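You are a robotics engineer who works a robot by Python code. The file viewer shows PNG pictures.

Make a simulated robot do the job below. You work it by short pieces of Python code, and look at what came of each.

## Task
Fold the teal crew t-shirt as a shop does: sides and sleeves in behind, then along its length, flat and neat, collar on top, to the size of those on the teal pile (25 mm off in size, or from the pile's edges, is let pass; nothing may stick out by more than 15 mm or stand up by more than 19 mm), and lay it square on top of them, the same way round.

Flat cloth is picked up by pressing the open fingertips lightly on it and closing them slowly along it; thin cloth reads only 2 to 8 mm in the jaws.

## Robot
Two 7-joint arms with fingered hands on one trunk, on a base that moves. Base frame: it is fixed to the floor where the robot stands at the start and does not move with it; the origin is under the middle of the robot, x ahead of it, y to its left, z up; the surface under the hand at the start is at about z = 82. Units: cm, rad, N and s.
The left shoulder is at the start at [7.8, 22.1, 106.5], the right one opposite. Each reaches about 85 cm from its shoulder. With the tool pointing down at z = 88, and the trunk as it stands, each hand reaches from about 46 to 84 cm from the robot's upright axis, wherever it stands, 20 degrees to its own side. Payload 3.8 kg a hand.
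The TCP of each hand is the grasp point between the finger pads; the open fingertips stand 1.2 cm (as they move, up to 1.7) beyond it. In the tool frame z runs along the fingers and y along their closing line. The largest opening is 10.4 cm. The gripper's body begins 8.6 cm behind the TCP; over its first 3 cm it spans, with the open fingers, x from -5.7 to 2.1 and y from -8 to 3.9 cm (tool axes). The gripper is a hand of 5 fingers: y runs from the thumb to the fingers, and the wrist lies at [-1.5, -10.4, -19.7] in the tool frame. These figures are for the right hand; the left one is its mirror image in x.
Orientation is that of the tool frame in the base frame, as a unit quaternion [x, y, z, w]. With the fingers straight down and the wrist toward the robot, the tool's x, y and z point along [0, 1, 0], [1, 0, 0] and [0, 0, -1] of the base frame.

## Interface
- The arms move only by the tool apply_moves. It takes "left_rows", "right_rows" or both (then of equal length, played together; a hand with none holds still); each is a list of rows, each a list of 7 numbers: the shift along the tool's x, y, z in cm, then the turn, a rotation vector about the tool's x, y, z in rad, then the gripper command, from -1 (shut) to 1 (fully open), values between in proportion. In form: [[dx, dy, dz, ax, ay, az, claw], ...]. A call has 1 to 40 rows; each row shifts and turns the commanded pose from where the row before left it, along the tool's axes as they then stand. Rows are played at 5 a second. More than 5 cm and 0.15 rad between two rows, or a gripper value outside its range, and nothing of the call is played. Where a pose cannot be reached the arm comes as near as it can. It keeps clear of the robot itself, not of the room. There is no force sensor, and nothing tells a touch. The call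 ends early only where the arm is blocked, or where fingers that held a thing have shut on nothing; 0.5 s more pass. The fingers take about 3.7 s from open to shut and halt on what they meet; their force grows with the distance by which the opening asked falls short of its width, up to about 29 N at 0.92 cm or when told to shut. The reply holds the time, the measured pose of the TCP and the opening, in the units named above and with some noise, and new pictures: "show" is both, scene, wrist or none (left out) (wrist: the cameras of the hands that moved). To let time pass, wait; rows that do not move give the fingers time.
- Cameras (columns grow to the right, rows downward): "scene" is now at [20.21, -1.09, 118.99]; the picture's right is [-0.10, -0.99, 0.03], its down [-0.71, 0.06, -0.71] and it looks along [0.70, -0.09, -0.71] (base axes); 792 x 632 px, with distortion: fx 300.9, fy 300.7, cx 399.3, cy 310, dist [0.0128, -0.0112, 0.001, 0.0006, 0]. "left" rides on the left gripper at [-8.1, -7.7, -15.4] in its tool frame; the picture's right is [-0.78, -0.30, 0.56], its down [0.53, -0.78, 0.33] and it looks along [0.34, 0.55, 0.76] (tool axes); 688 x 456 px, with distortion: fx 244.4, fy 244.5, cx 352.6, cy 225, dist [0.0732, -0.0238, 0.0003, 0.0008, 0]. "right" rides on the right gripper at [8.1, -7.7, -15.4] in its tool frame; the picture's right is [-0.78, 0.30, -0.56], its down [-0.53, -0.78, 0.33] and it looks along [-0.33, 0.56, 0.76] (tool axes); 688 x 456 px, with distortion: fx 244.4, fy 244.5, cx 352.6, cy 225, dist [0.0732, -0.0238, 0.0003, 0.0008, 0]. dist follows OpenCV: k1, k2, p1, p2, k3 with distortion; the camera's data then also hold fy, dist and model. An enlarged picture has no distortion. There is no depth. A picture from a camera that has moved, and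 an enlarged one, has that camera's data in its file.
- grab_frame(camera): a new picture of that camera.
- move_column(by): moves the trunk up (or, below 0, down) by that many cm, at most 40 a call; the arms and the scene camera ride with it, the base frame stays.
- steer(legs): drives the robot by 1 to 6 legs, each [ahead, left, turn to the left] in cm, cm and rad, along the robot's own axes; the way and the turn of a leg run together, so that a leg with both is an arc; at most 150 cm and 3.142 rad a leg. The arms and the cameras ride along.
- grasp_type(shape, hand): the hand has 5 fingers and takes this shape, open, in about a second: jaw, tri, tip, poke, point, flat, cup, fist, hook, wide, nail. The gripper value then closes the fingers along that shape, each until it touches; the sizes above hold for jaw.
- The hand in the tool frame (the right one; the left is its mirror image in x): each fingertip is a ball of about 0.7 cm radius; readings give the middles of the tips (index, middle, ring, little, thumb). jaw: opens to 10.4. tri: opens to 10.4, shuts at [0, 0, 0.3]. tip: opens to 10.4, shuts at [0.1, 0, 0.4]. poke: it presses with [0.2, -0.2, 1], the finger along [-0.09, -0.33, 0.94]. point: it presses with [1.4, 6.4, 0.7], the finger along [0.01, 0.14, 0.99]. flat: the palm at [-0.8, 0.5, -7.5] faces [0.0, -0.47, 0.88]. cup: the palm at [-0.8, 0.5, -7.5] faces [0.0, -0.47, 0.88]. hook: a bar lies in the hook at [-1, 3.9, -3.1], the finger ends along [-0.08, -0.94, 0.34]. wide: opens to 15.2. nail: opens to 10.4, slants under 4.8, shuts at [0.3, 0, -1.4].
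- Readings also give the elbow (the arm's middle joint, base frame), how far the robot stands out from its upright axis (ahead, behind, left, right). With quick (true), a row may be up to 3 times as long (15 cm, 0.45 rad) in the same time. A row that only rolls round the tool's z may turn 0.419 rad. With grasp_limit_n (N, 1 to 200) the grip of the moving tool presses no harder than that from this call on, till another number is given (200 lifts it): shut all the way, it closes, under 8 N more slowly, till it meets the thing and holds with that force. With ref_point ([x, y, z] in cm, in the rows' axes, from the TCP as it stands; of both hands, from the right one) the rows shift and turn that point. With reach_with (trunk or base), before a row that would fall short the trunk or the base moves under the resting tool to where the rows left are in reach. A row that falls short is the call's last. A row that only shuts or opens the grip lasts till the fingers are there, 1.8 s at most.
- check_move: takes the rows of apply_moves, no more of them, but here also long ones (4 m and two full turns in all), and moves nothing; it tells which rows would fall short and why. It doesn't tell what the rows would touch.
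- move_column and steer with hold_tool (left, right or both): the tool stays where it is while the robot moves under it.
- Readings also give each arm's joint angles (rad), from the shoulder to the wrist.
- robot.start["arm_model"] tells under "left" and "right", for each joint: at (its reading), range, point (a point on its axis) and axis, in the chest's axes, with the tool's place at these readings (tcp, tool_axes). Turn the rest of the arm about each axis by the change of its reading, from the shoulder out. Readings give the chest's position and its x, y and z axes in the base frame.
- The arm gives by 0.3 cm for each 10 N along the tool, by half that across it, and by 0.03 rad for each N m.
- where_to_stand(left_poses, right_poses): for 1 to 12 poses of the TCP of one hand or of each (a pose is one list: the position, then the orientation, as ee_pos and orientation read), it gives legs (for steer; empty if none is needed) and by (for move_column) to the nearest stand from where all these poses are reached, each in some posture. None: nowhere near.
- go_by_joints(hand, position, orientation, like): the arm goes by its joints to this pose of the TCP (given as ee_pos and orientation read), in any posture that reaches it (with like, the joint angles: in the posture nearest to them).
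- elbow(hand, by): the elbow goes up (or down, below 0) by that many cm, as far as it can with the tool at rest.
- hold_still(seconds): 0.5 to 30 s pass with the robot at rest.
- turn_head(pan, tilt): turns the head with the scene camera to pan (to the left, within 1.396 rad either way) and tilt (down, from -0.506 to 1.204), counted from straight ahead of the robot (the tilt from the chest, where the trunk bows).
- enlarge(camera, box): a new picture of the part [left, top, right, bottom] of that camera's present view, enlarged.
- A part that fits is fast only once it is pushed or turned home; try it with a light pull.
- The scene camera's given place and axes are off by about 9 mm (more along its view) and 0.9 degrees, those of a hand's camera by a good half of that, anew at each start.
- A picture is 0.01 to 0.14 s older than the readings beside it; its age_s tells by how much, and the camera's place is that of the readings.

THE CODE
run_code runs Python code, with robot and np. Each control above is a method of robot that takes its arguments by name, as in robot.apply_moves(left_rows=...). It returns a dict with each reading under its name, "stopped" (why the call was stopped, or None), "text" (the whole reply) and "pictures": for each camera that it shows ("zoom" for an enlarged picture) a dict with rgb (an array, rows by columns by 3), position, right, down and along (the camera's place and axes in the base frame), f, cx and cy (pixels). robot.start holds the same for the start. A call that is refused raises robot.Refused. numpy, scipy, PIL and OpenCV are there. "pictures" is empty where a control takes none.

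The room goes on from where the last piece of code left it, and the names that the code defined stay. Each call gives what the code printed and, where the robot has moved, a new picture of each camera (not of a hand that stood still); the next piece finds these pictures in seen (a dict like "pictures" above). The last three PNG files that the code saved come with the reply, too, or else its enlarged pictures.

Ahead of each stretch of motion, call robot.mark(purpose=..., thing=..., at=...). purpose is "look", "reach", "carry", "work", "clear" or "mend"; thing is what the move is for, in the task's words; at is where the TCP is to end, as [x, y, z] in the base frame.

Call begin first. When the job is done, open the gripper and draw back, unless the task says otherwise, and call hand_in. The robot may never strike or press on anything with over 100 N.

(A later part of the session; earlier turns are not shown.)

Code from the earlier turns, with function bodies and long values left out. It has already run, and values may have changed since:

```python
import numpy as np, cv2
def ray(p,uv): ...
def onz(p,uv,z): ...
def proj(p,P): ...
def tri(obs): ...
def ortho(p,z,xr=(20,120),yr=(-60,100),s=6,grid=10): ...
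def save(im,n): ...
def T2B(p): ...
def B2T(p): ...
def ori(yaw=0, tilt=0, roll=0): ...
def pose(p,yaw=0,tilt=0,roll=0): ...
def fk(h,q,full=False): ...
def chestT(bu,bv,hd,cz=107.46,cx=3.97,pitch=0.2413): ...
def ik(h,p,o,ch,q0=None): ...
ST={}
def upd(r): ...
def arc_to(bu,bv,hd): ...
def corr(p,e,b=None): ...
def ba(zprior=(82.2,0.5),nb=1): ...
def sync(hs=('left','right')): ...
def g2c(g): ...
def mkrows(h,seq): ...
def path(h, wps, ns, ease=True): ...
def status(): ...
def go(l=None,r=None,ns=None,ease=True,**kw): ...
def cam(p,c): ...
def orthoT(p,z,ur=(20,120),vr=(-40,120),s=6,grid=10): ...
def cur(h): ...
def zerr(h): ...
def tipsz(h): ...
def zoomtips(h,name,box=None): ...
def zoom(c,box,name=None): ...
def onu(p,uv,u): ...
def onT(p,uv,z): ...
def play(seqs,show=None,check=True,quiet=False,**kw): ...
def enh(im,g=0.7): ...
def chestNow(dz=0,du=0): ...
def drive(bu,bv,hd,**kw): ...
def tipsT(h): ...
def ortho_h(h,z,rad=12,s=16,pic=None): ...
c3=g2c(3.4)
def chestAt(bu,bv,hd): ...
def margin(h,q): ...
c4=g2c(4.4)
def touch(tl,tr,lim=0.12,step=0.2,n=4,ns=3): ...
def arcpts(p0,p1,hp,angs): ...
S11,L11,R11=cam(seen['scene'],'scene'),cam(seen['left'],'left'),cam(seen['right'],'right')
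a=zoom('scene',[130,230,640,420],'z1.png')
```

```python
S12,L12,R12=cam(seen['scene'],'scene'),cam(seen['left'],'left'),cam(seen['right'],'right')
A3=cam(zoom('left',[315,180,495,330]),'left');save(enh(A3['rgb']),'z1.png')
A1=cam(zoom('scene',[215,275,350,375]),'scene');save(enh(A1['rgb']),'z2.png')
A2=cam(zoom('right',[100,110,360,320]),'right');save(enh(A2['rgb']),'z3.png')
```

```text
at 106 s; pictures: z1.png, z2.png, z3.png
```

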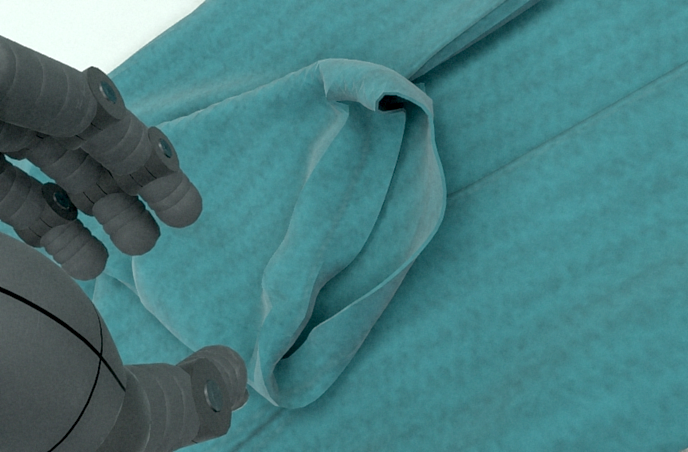

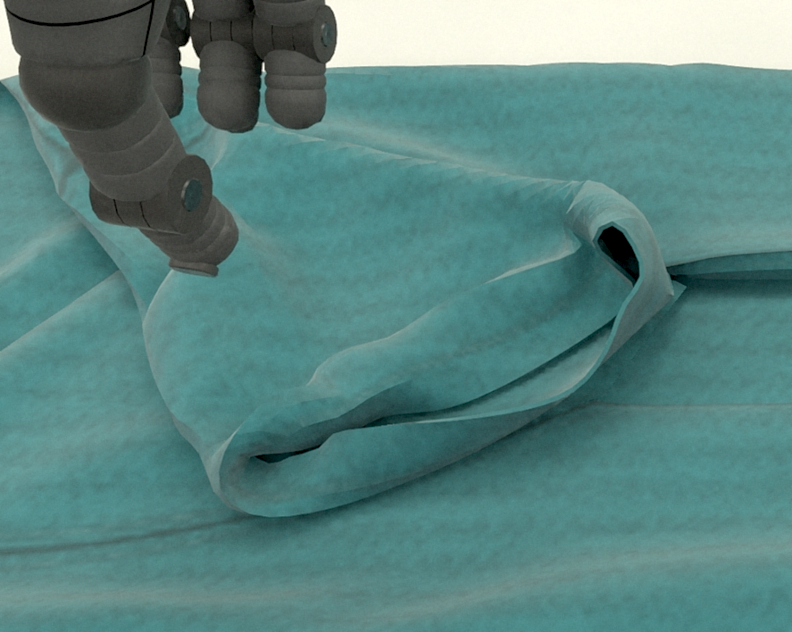

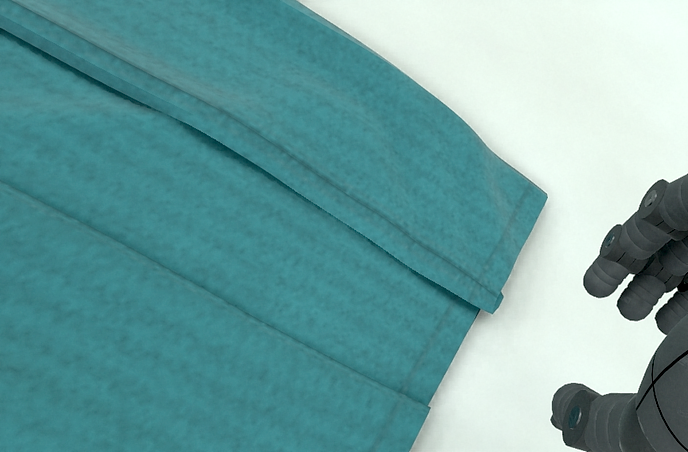

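```python
for n,o in {'cornertop':[(A1,(588,182)),(A3,(322,61))],'hole':[(A1,(598,240)),(A3,(380,106))],'tipend':[(A1,(222,500)),(A3,(278,406))],'walltop_mid':[(A1,(575,392)),(A3,(412,262))],'wall_l':[(A1,(330,436)),(A3,(313,332))],
            'pit':[(A1,(668,274)),(A3,(412,80))],'bump':[(A1,(310,381)),(A3,(263,282))],'slv1b':[(A1,(686,287)),(A3,(424,86))],'side':[(A1,(143,330)),(A3,(134,262))]}.items():
    X,e=tri(o);print(n,B2T(X).round(1),e)
save(np.vstack([orthoT(S12,83,(30,75),(-30,60),10,5),np.hstack([orthoT(L12,83,(30,75),(10,60),10,5),orthoT(R12,83,(30,75),(-30,10),10,5)])]),'o1.png')
save(enh(orthoT(L12,84,(35,65),(12,42),25,5)),'o2.png')
```

```text
cornertop [53.9 22.7 85.4] [np.float64(0.05), np.float64(0.05)]
hole [49.9 21.5 86.5] [np.float64(0.04), np.float64(0.04)]
tipend [42.9 30.7 83.6] [np.float64(0.04), np.float64(0.04)]
walltop_mid [45.1 22.4 85.1] [np.float64(0.96), np.float64(0.96)]
wall_l [44.5 28.1 84.3] [np.float64(0.04), np.float64(0.04)]
pit [52.  20.3 83.2] [np.float64(0.09), np.float64(0.09)]
bump [47.8 29.8 83.1] [np.float64(0.17), np.float64(0.17)]
slv1b [51.9 19.9 82.7] [np.float64(0.06), np.float64(0.06)]
side [54.9 38.9 78.1] [np.float64(0.35), np.float64(0.35)]
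at 106 s; pictures: o1.png, o2.png
```

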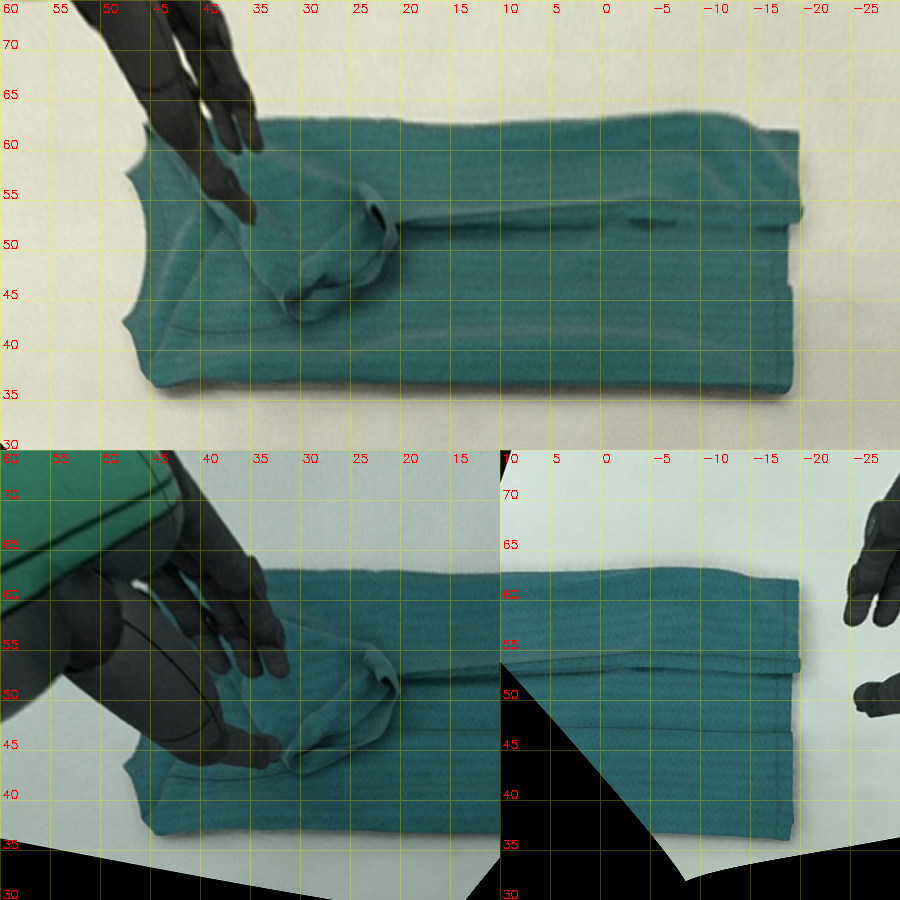

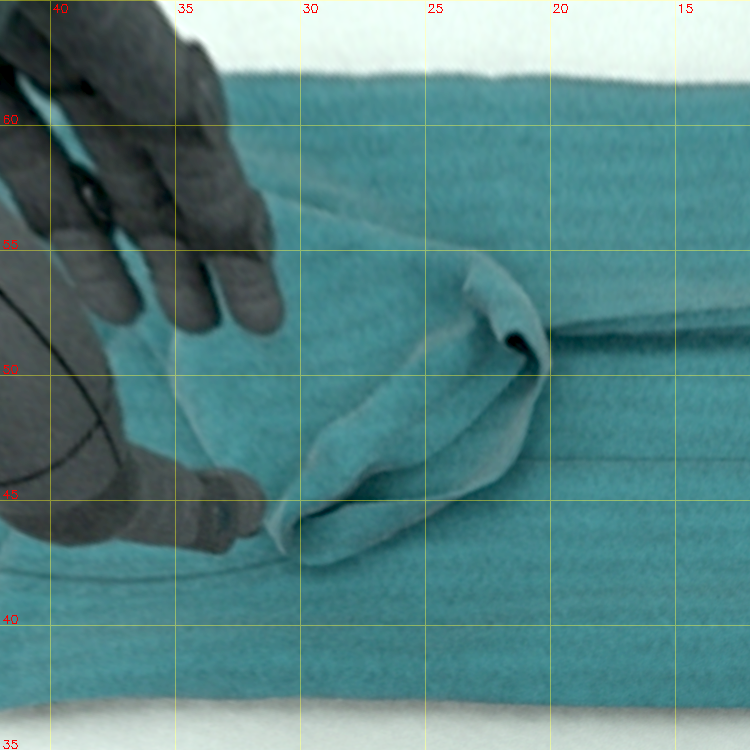

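```python
robot.mark(purpose='mend',thing='teal crew t-shirt, curled cuff',at=list(T2B([51.8,21.8,85.2])))
c5=g2c(6.0)
go(l=[([51,22.5,90.5],ori(),c5),([51.8,21.8,85.2],ori(),c5)],ns=[4,4])
go(l=[([51.3,21.8,85.1],ori(),-1)],ns=[9],ease=False)
print(ST['left_fingertips'])
a=zoomtips('left','z1.png');a=zoom('scene',[240,250,400,370],'z2.png')
```

```text
left at [51.69 21.76 85.23] err [-0.11 -0.04  0.03] rot [0.001 0.002 0.001] gap 5.91 tipz [84.8  84.79 85.21 86.41 84.93]
right at [ 48.98 -20.98  95.  ] err [-0.02  0.02  0.  ] rot [0.001 0.002 0.002] gap 3.22 tipz [94.59 94.59 94.97 96.16 94.73]
left at [51.23 21.8  85.18] err [-0.07 -0.    0.08] rot [0.001 0.002 0.001] gap 0.64 tipz [84.83 84.91 85.13 86.39 85.6 ]
right at [ 48.98 -20.98  94.99] err [-0.02  0.02 -0.01] rot [0.001 0.002 0.002] gap 3.22 tipz [94.58 94.58 94.96 96.15 94.72]
[[-0.7, 0.85, 0.35], [1.11, 1.22, 0.27], [2.86, 0.58, 0.05], [4.32, 0.82, -1.21], [0.27, 0.39, -0.42]]
at 111 s; pictures: scene, left, z1.png, z2.png
```

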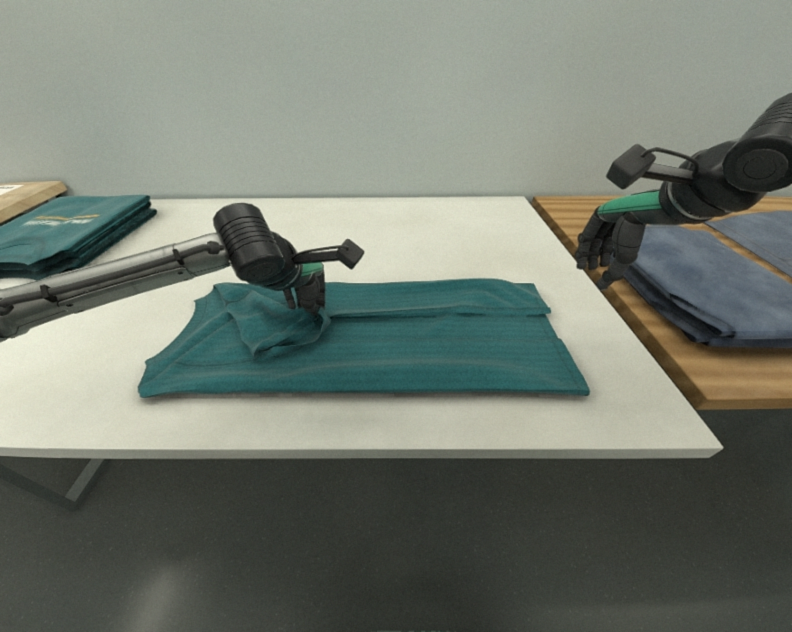

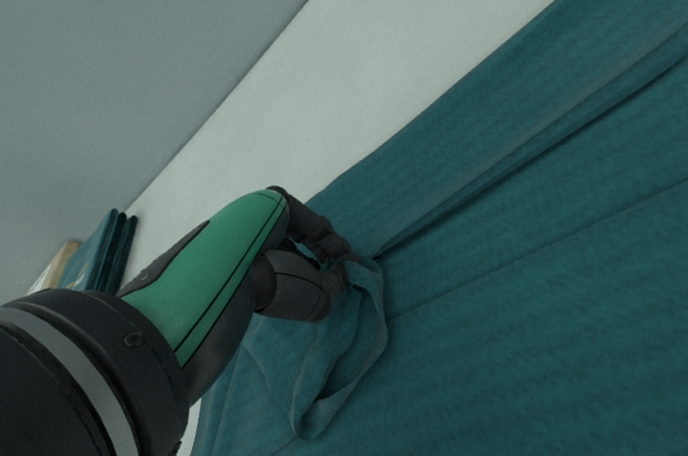

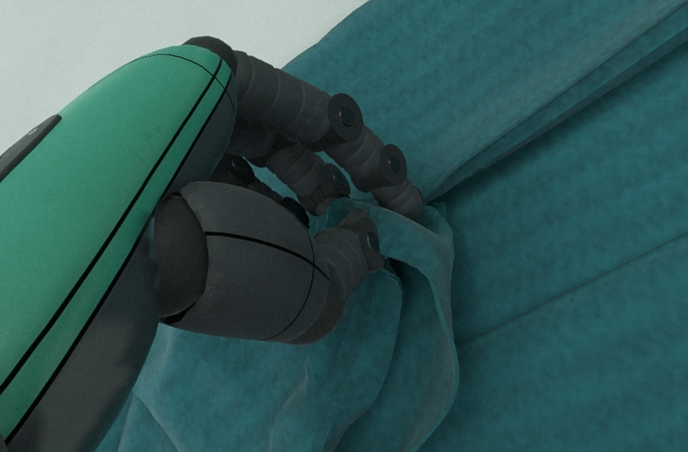

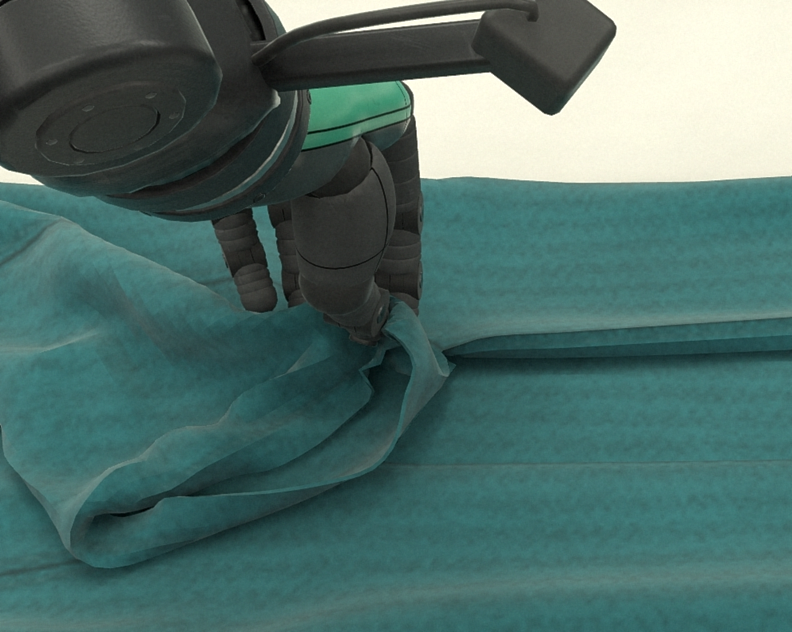

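```python
go(l=[([49,21,85.8],ori(0,10),-1),([46.2,20.3,85.1],ori(0,20),-1)],ns=[4,4])
a=zoomtips('left','z1.png',box=[230,170,500,456]);a=zoom('scene',[240,260,400,385],'z2.png')
```

```text
left at [46.06 20.24 85.14] err [-0.14 -0.06  0.04] rot [-0.004 -0.002  0.005] gap 0.14 tipz [84.97 85.14 85.11 86.39 85.56]
right at [ 48.97 -20.98  95.  ] err [-0.03  0.02  0.  ] rot [0.001 0.002 0.002] gap 3.22 tipz [94.59 94.59 94.97 96.16 94.73]
at 114 s; pictures: scene, left, z1.png, z2.png
```

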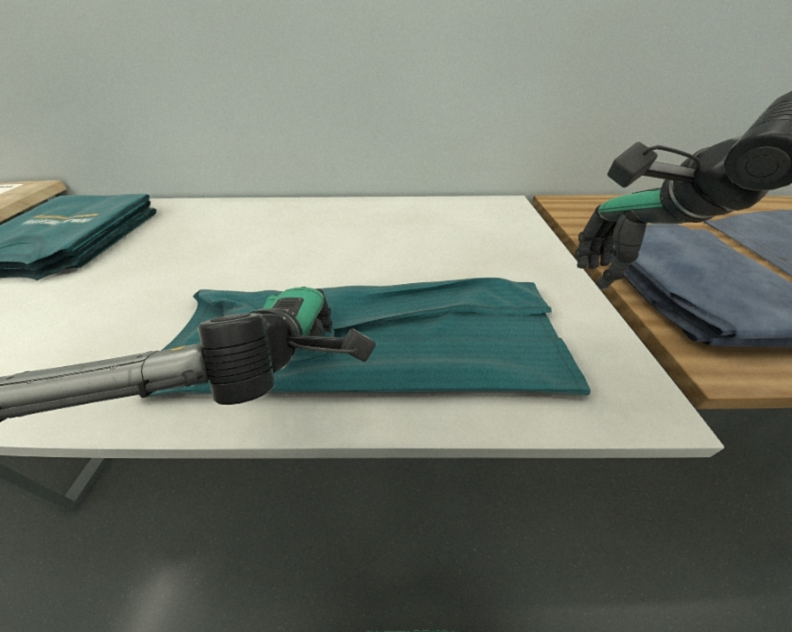

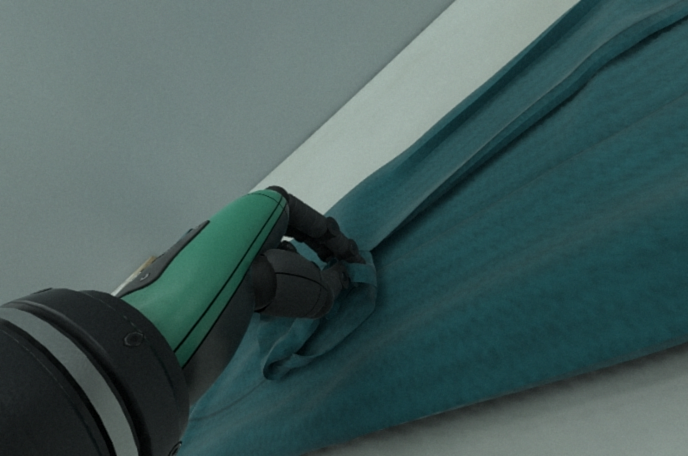

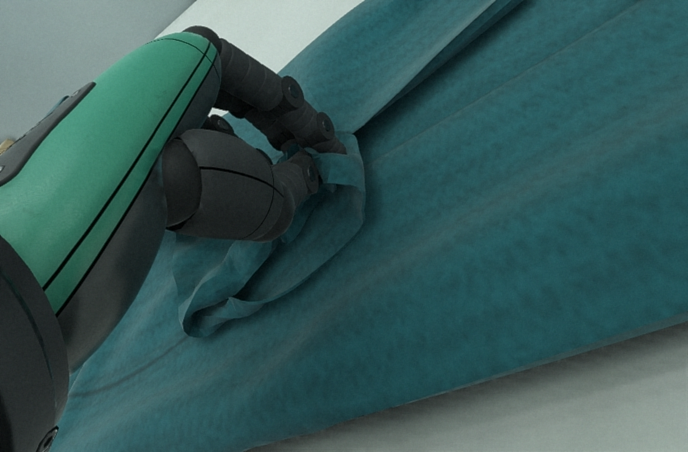

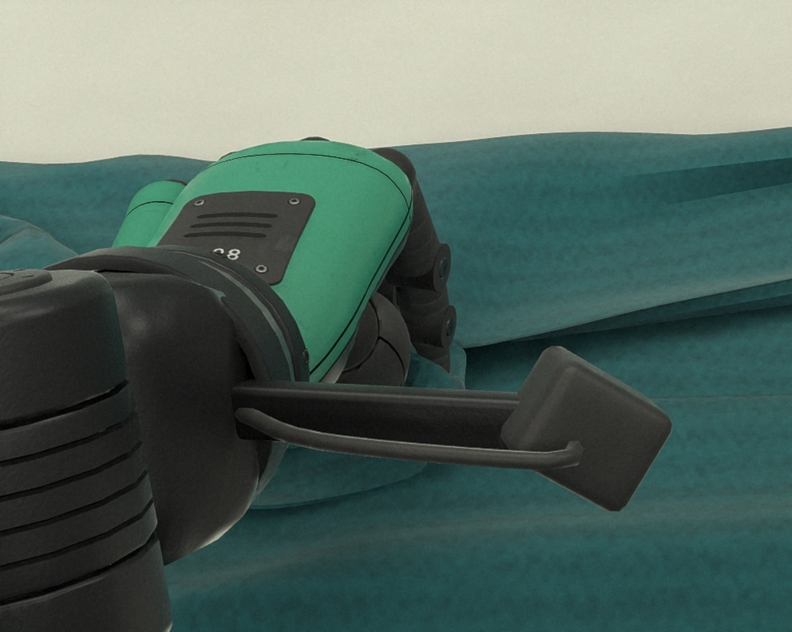

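```python
S13,L13=cam(seen['scene'],'scene'),cam(seen['left'],'left')
save(np.vstack([orthoT(S13,83,(30,75),(-30,60),10,5),orthoT(L13,83,(30,75),(-30,60),10,5)]),'o1.png')
a=zoom('scene',[160,265,300,360]);save(enh(a['rgb']),'z2.png')
a=zoom('left',[250,200,430,390]);save(enh(a['rgb']),'z1.png')
```

```text
at 114 s; pictures: o1.png, z2.png, z1.png
```

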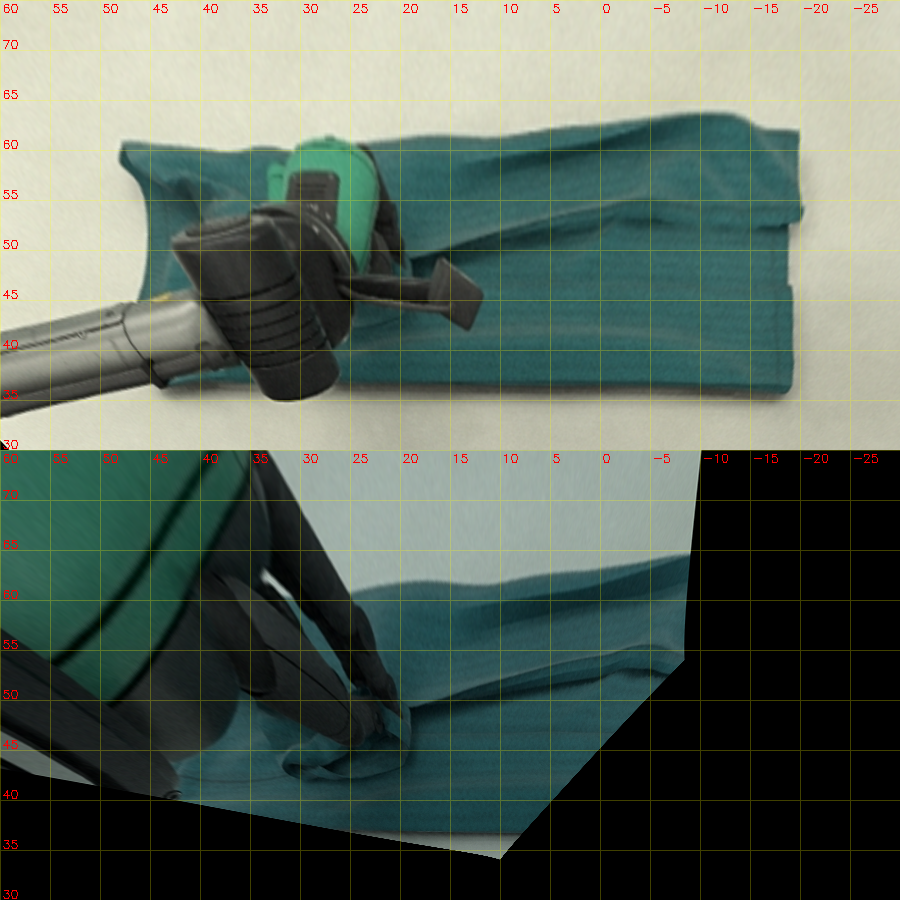

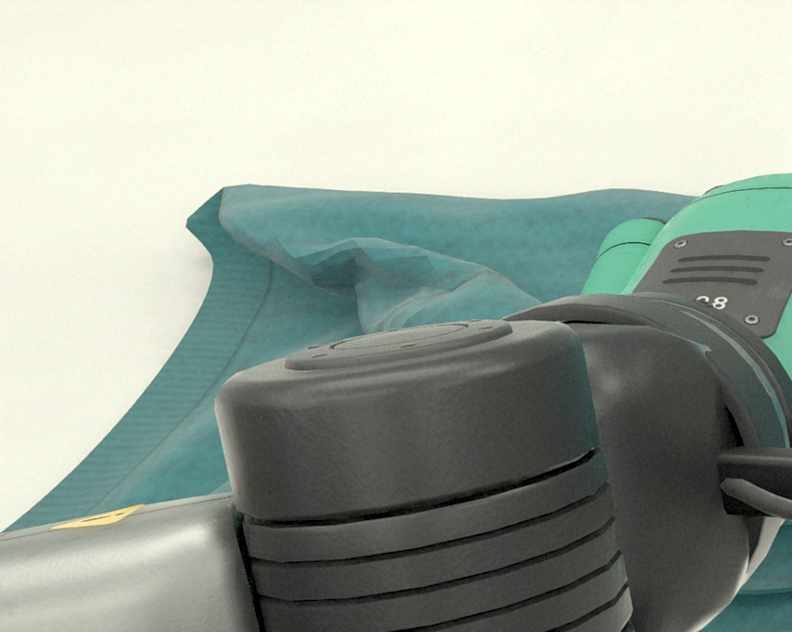

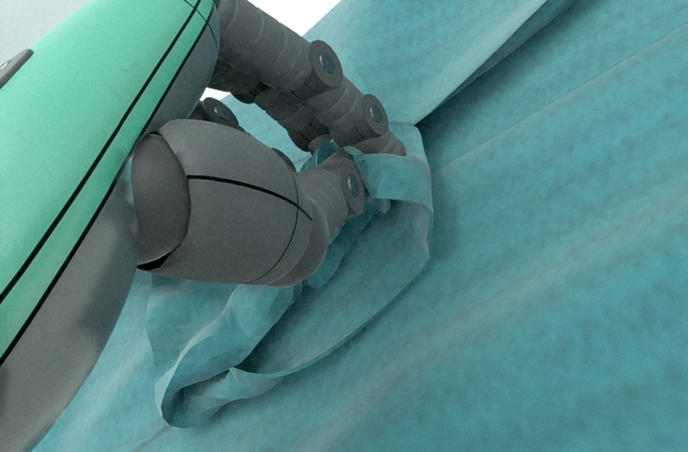

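```python
robot.mark(purpose='mend',thing='teal crew t-shirt, far fold line',at=list(T2B([63,21,95])))
go(l=[([50,20.5,89.5],ori(0,15),-1),([56,20.5,93.5],ori(0,8),-1),([63,20.5,95],ori(0,0),-1)],ns=[4,4,5])
a=zoom('scene',[170,220,420,400]);save(enh(a['rgb']),'z2.png')
a=zoom('left',[200,150,560,456]);save(enh(a['rgb']),'z1.png')
```

```text
left at [62.91 20.43 94.99] err [-0.09 -0.07 -0.01] rot [-0.002  0.001 -0.002] gap 0.14 tipz [94.61 94.51 95.   96.19 95.24]
right at [ 48.99 -20.98  94.99] err [-0.01  0.02 -0.01] rot [0.001 0.002 0.002] gap 3.22 tipz [94.58 94.58 94.96 96.15 94.72]
at 117 s; pictures: scene, left, z2.png, z1.png
```

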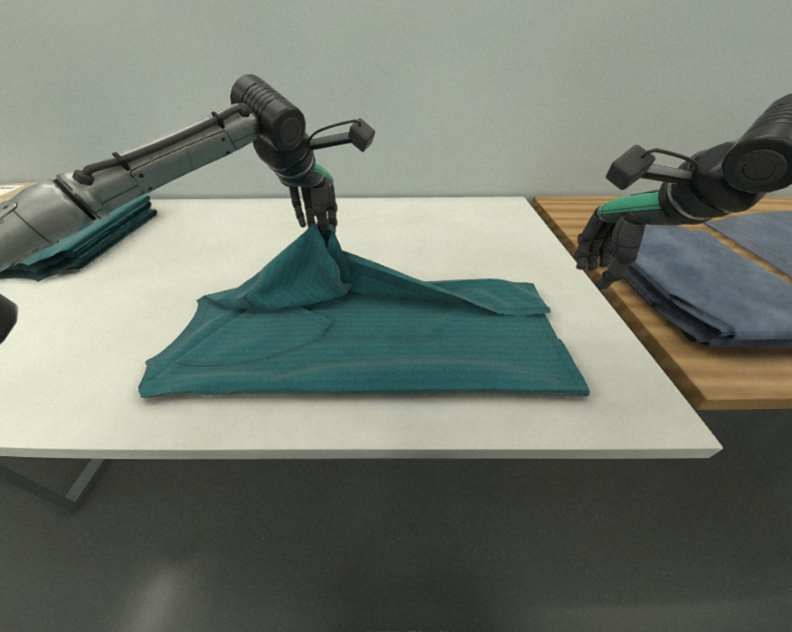

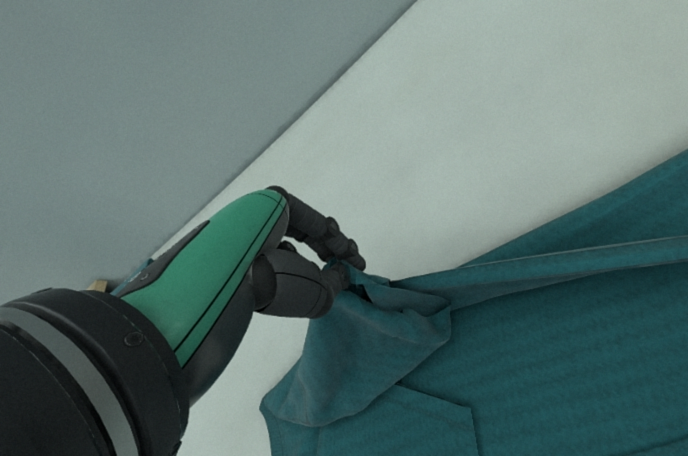

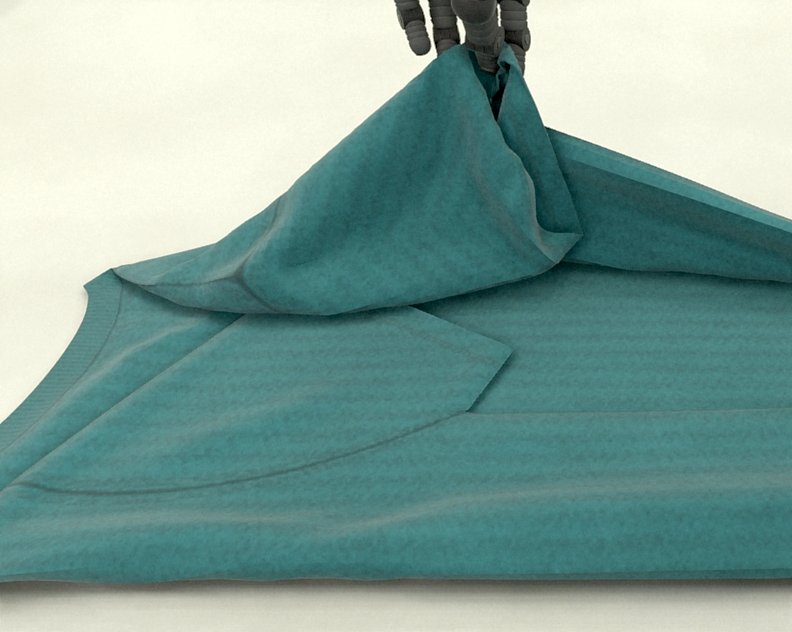

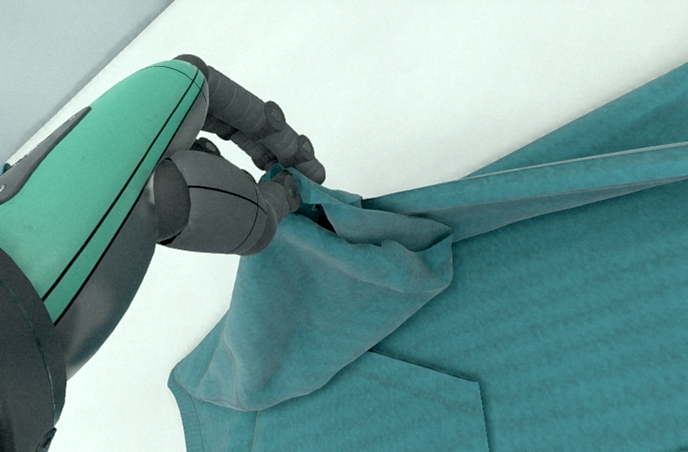

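```python
go(l=[([70,21,92.5],ori(0,10),-1),([75.5,20.5,87.5],ori(0,18),-1)],ns=[5,5])
a=zoom('scene',[170,200,420,380]);save(enh(a['rgb']),'z2.png')
```

```text
left at [75.41 20.48 87.52] err [-0.09 -0.02  0.02] rot [ 0.002 -0.001 -0.001] gap 0.14 tipz [87.32 87.47 87.59 88.8  87.93]
right at [ 48.98 -20.98  95.  ] err [-0.02  0.02  0.  ] rot [0.001 0.002 0.002] gap 3.22 tipz [94.59 94.59 94.97 96.16 94.73]
at 119 s; pictures: scene, left, z2.png
```

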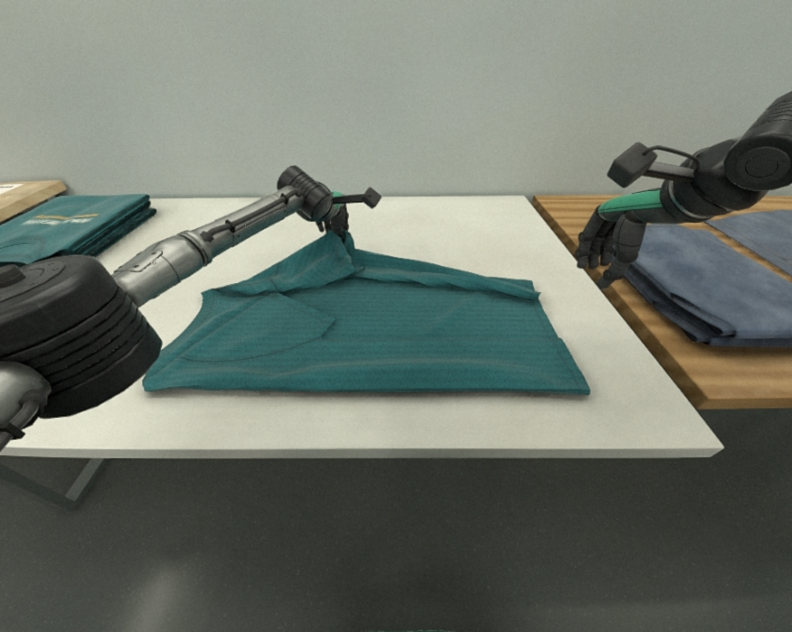

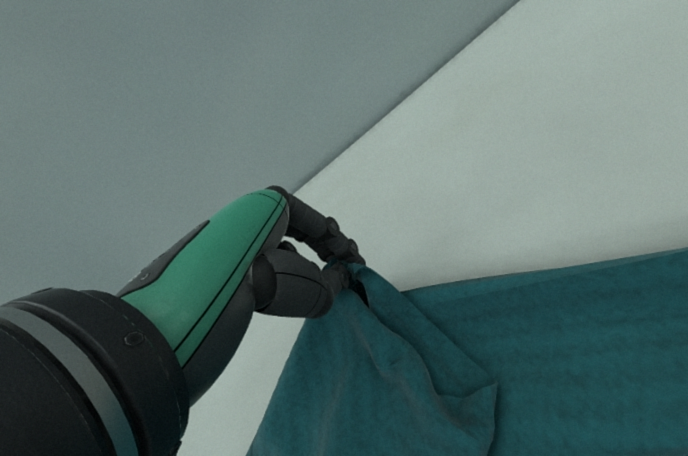

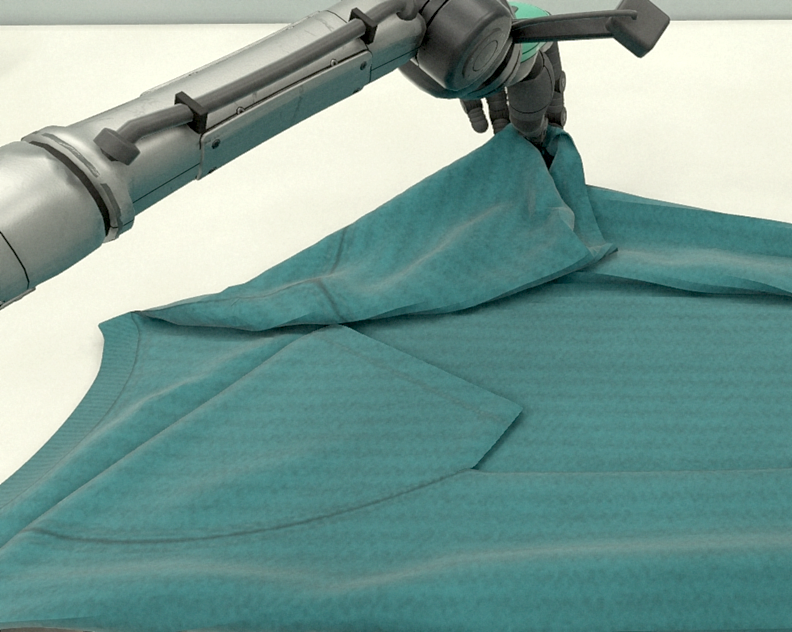

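```python
go(l=[([75.3,20.4,85.3],ori(0,12),-1)],ns=[3],quiet=True)
go(l=[([75.3,20.4,85.5],ori(0,8),c4),([74.5,20.5,90],ori(0,5),c4),([64,22,97],ori(0,0),c5)],ns=[6,3,5],ease=False)
```

```text
left at [63.1  22.   96.51] err [-0.9   0.   -0.49] rot [ 0.005 -0.032 -0.001] gap 5.82 tipz [96.21 96.28 96.7  97.82 96.05]
right at [ 48.95 -20.98  94.98] err [-0.05  0.02 -0.02] rot [0.001 0.002 0.002] gap 3.22 tipz [94.57 94.57 94.95 96.14 94.71]
at 126 s; pictures: scene, left
```

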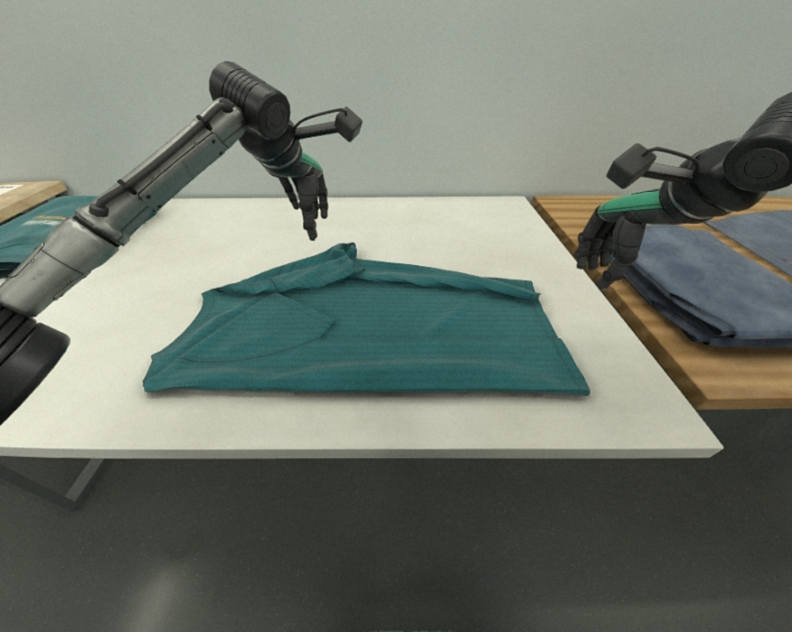

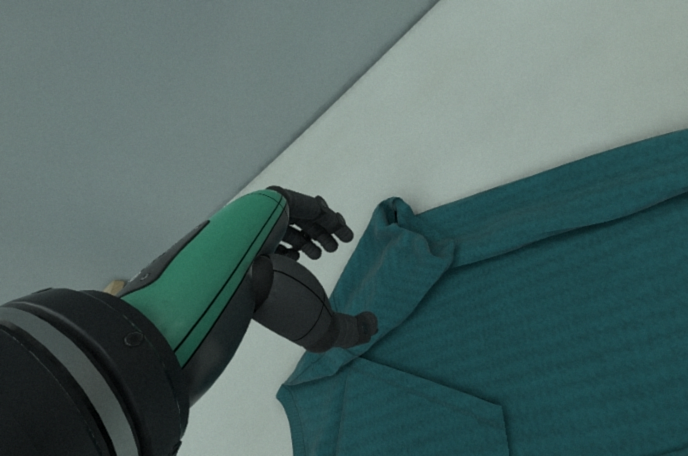

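```python
print(ST['left_joint angles'],B2T(ST['left_elbow']),ST['chest position'],ST['chest axes'])
S14,L14=cam(seen['scene'],'scene'),cam(seen['left'],'left')
A3=cam(zoom('left',[270,170,530,410]),'left');save(enh(A3['rgb']),'z1.png')
A1=cam(zoom('scene',[190,220,390,340]),'scene');save(enh(A1['rgb']),'z2.png')
save(np.vstack([orthoT(S14,83,(30,85),(-30,60),9,5),orthoT(L14,83,(30,85),(-30,60),9,5)]),'o1.png')
```

```text
[1.632, 0.466, -1.0, 1.255, 0.834, -1.429, 0.618] [ 26.42963125  40.34580018 103.82      ] [-1.37, 8.4, 107.89] [[0.8998, -0.3687, -0.2332], [0.3792, 0.9253, 0.0001], [0.2158, -0.0885, 0.9724]]
at 126 s; pictures: z1.png, z2.png, o1.png
```

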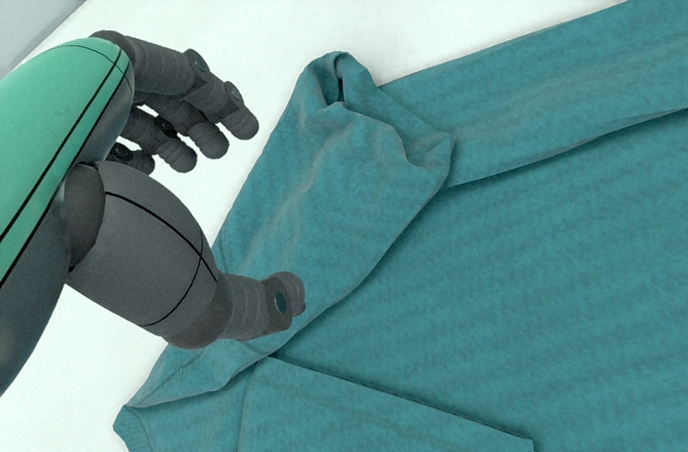

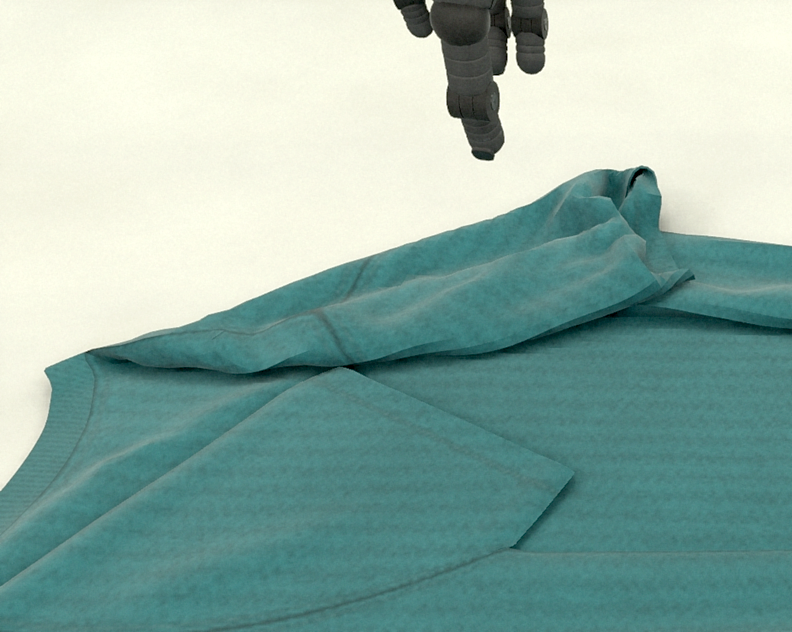

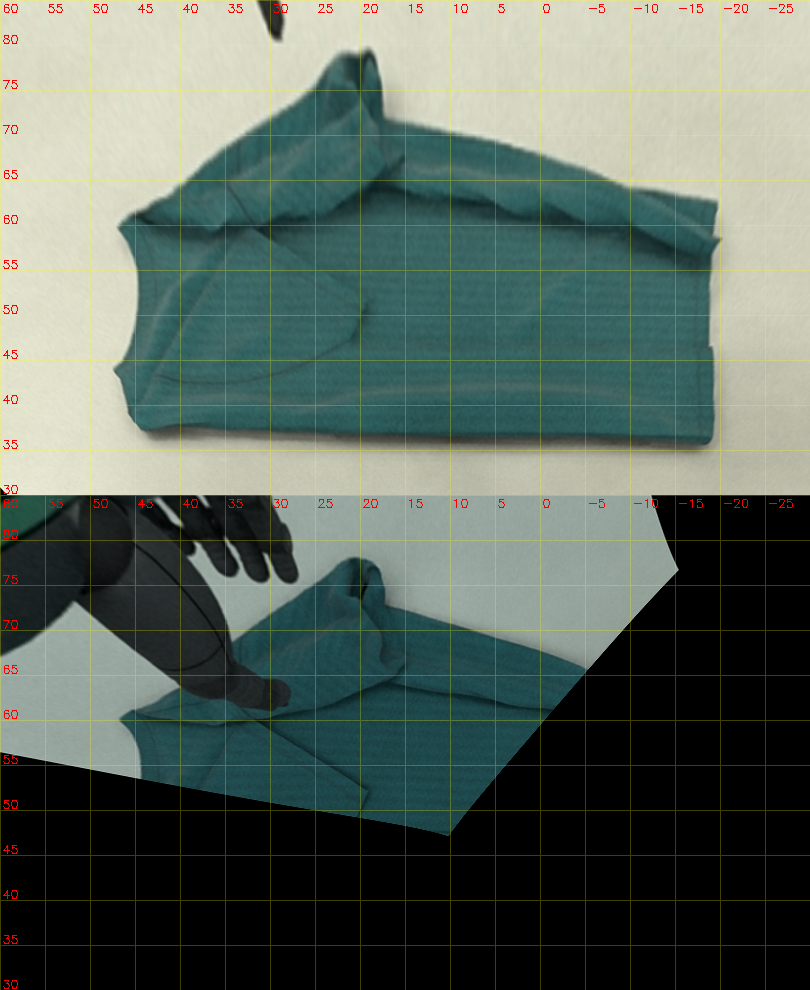

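```python
for n,o in {'tip':[(A1,(694,276)),(A3,(455,139))],'cuffkink':[(A1,(644,240)),(A3,(408,162))],'corner':[(A1,(646,168)),(A3,(343,52))],'cuff2':[(A1,(610,199)),(A3,(336,102))],'slv1tip':[(A1,(340,367)),(A3,(262,360))],'neckF':[(A1,(45,369)),(A3,(112,427))],
  'edge/belly':[(A1,(628,306)),(A3,(442,188))],'shpt':[(A1,(353,364)),(A3,(266,357))]}.items():
    X,e=tri(o);print(n,B2T(X).round(1),e)
B3=cam(zoom('left',[380,190,490,300]),'left');save(enh(B3['rgb']),'z1.png')
B1=cam(zoom('scene',[315,235,395,300]),'scene');save(enh(B1['rgb']),'z2.png')
B2=cam(zoom('right',[150,120,360,330]),'right');save(enh(B2['rgb']),'z3.png')
```

```text
tip [66.3 14.8 83.6] [np.float64(0.02), np.float64(0.02)]
cuffkink [65.2 17.2 86.6] [np.float64(0.14), np.float64(0.14)]
corner [75.3 18.  85.1] [np.float64(0.17), np.float64(0.17)]
cuff2 [72.3 19.9 84.9] [np.float64(0.01), np.float64(0.01)]
slv1tip [60.  32.4 82.7] [np.float64(0.08), np.float64(0.08)]
neckF [60.2 47.3 82.6] [np.float64(0.02), np.float64(0.02)]
edge/belly [64.2 17.5 83.2] [np.float64(0.63), np.float64(0.63)]
shpt [60.  31.8 82.9] [np.float64(0.17), np.float64(0.17)]
at 126 s; pictures: z1.png, z2.png, z3.png
```

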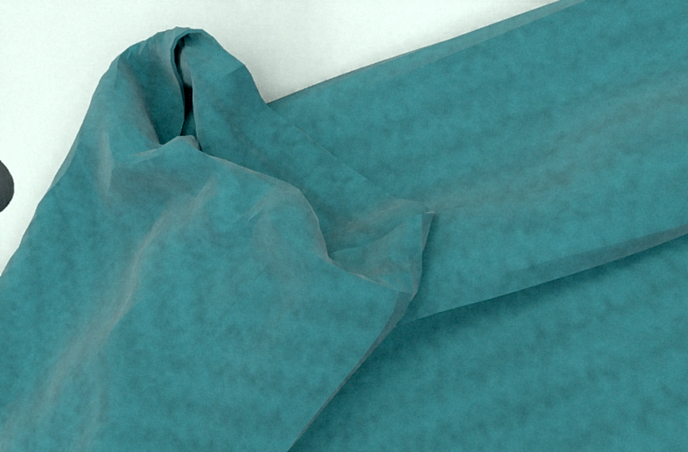

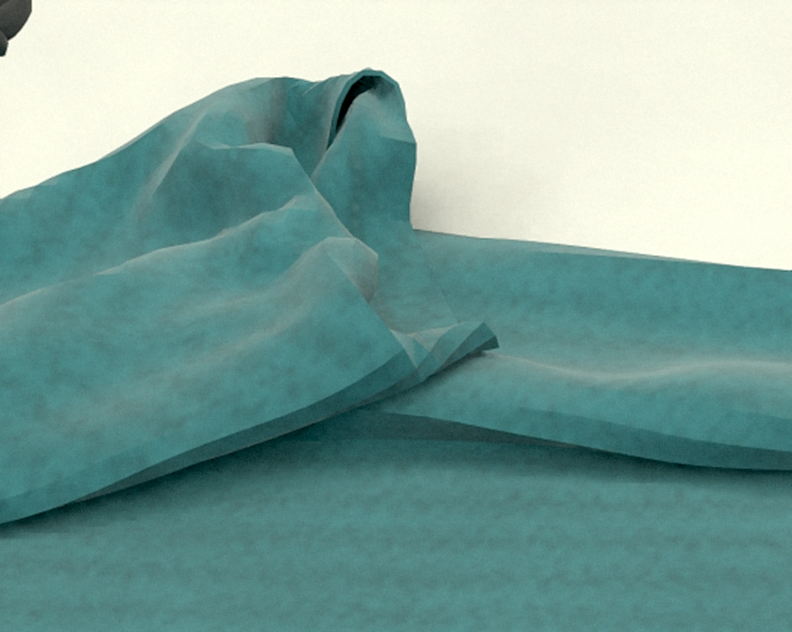

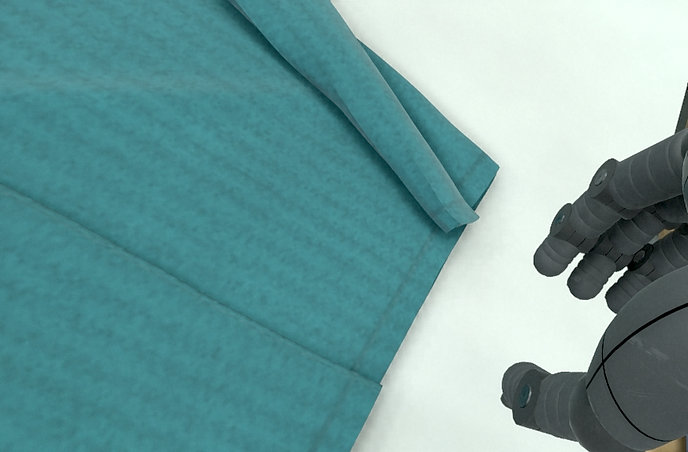

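```python
sync(('left',))
robot.mark(purpose='mend',thing='teal crew t-shirt, sleeve tip',at=list(T2B([65,18.2,84.7])))
go(l=[([65,18.6,89],ori(),c5),([65,18.2,84.7],ori(),c5)],ns=[4,4])
go(l=[([65.3,18.2,84.65],ori(),-1)],ns=[9],ease=False)
print(ST['left_fingertips'])
a=zoomtips('left',None);save(enh(a['rgb']),'z1.png');a=zoom('scene',[290,215,400,305]);save(enh(a['rgb']),'z2.png')
```

```text
left at [64.95 18.1  84.72] err [-0.05 -0.1   0.02] rot [-0.002  0.001  0.002] gap 5.84 tipz [84.29 84.36 84.76 85.87 84.38]
right at [ 48.95 -20.98  94.99] err [-0.05  0.02 -0.01] rot [0.001 0.002 0.002] gap 3.22 tipz [94.58 94.58 94.96 96.15 94.72]
left at [65.21 18.12 84.64] err [-0.09 -0.08 -0.01] rot [-0.002  0.001  0.002] gap 0.94 tipz [84.17 84.37 84.59 85.9  84.75]
right at [ 48.95 -20.98  94.98] err [-0.05  0.02 -0.02] rot [0.001 0.002 0.002] gap 3.22 tipz [94.57 94.57 94.95 96.14 94.71]
[[-0.36, 1.38, 0.47], [1.16, 1.25, 0.27], [2.68, 0.84, 0.04], [4.14, 1.01, -1.27], [-0.05, -0.13, -0.11]]
at 131 s; pictures: scene, left, z1.png, z2.png
```

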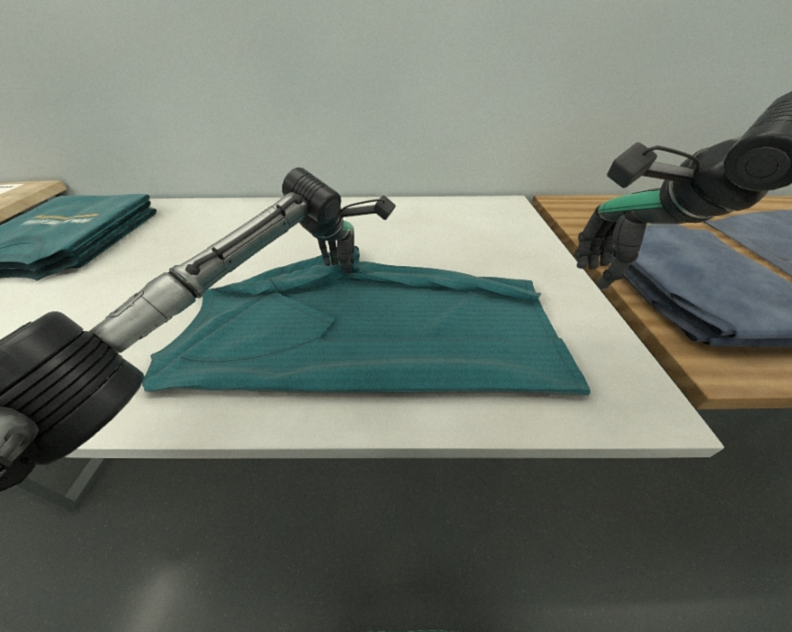

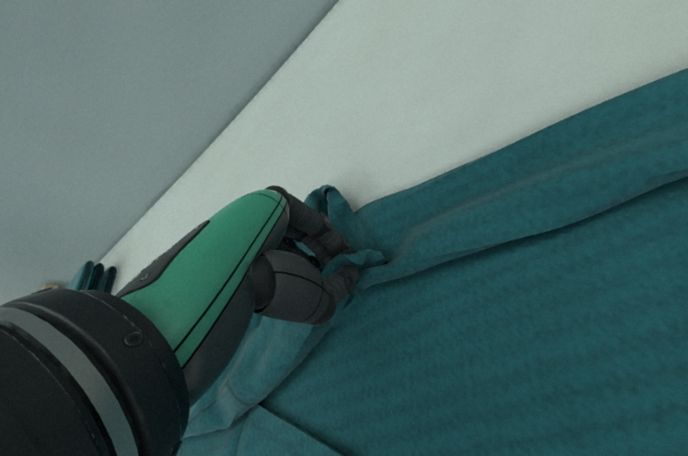

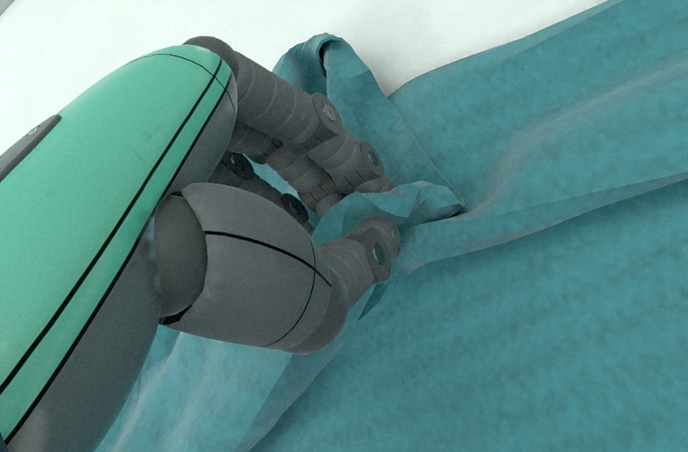

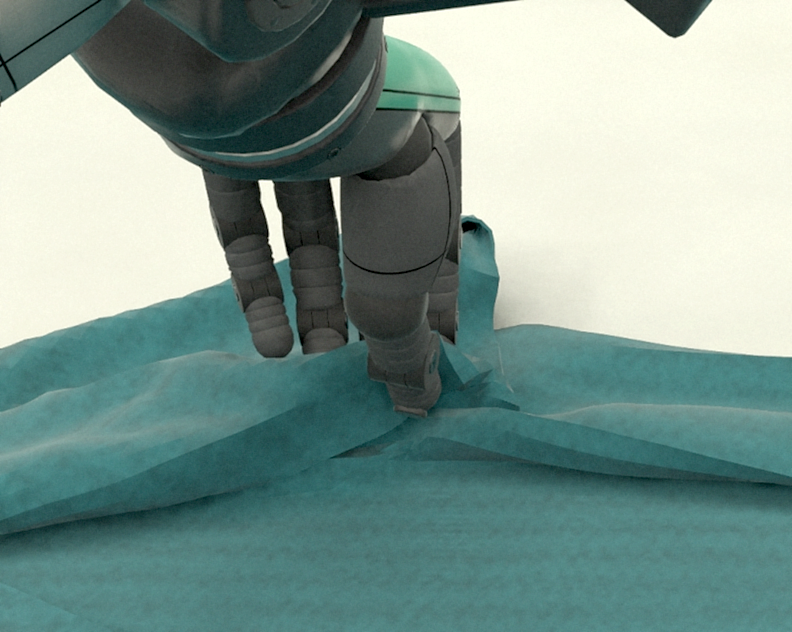

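```python
robot.mark(purpose='mend',thing='teal crew t-shirt, second sleeve',at=list(T2B([68,31,102])))
go(l=[([65.5,19.5,90],ori(-5,5),-1),([67,25,98],ori(-20,15),-1),([68.5,31,102.5],ori(-35,25),-1)],ns=[4,6,6])
a=zoom('scene',[170,150,420,370]);save(enh(a['rgb']),'z2.png')
```

```text
left at [ 68.38  31.05 102.45] err [-0.12  0.05 -0.05] rot [-0.007 -0.003  0.002] gap 0.21 tipz [102.66 102.54 102.58 103.74 102.53]
right at [ 48.94 -20.97  94.99] err [-0.06  0.03 -0.01] rot [0.001 0.002 0.002] gap 3.22 tipz [94.58 94.58 94.96 96.15 94.72]
at 135 s; pictures: scene, left, z2.png
```

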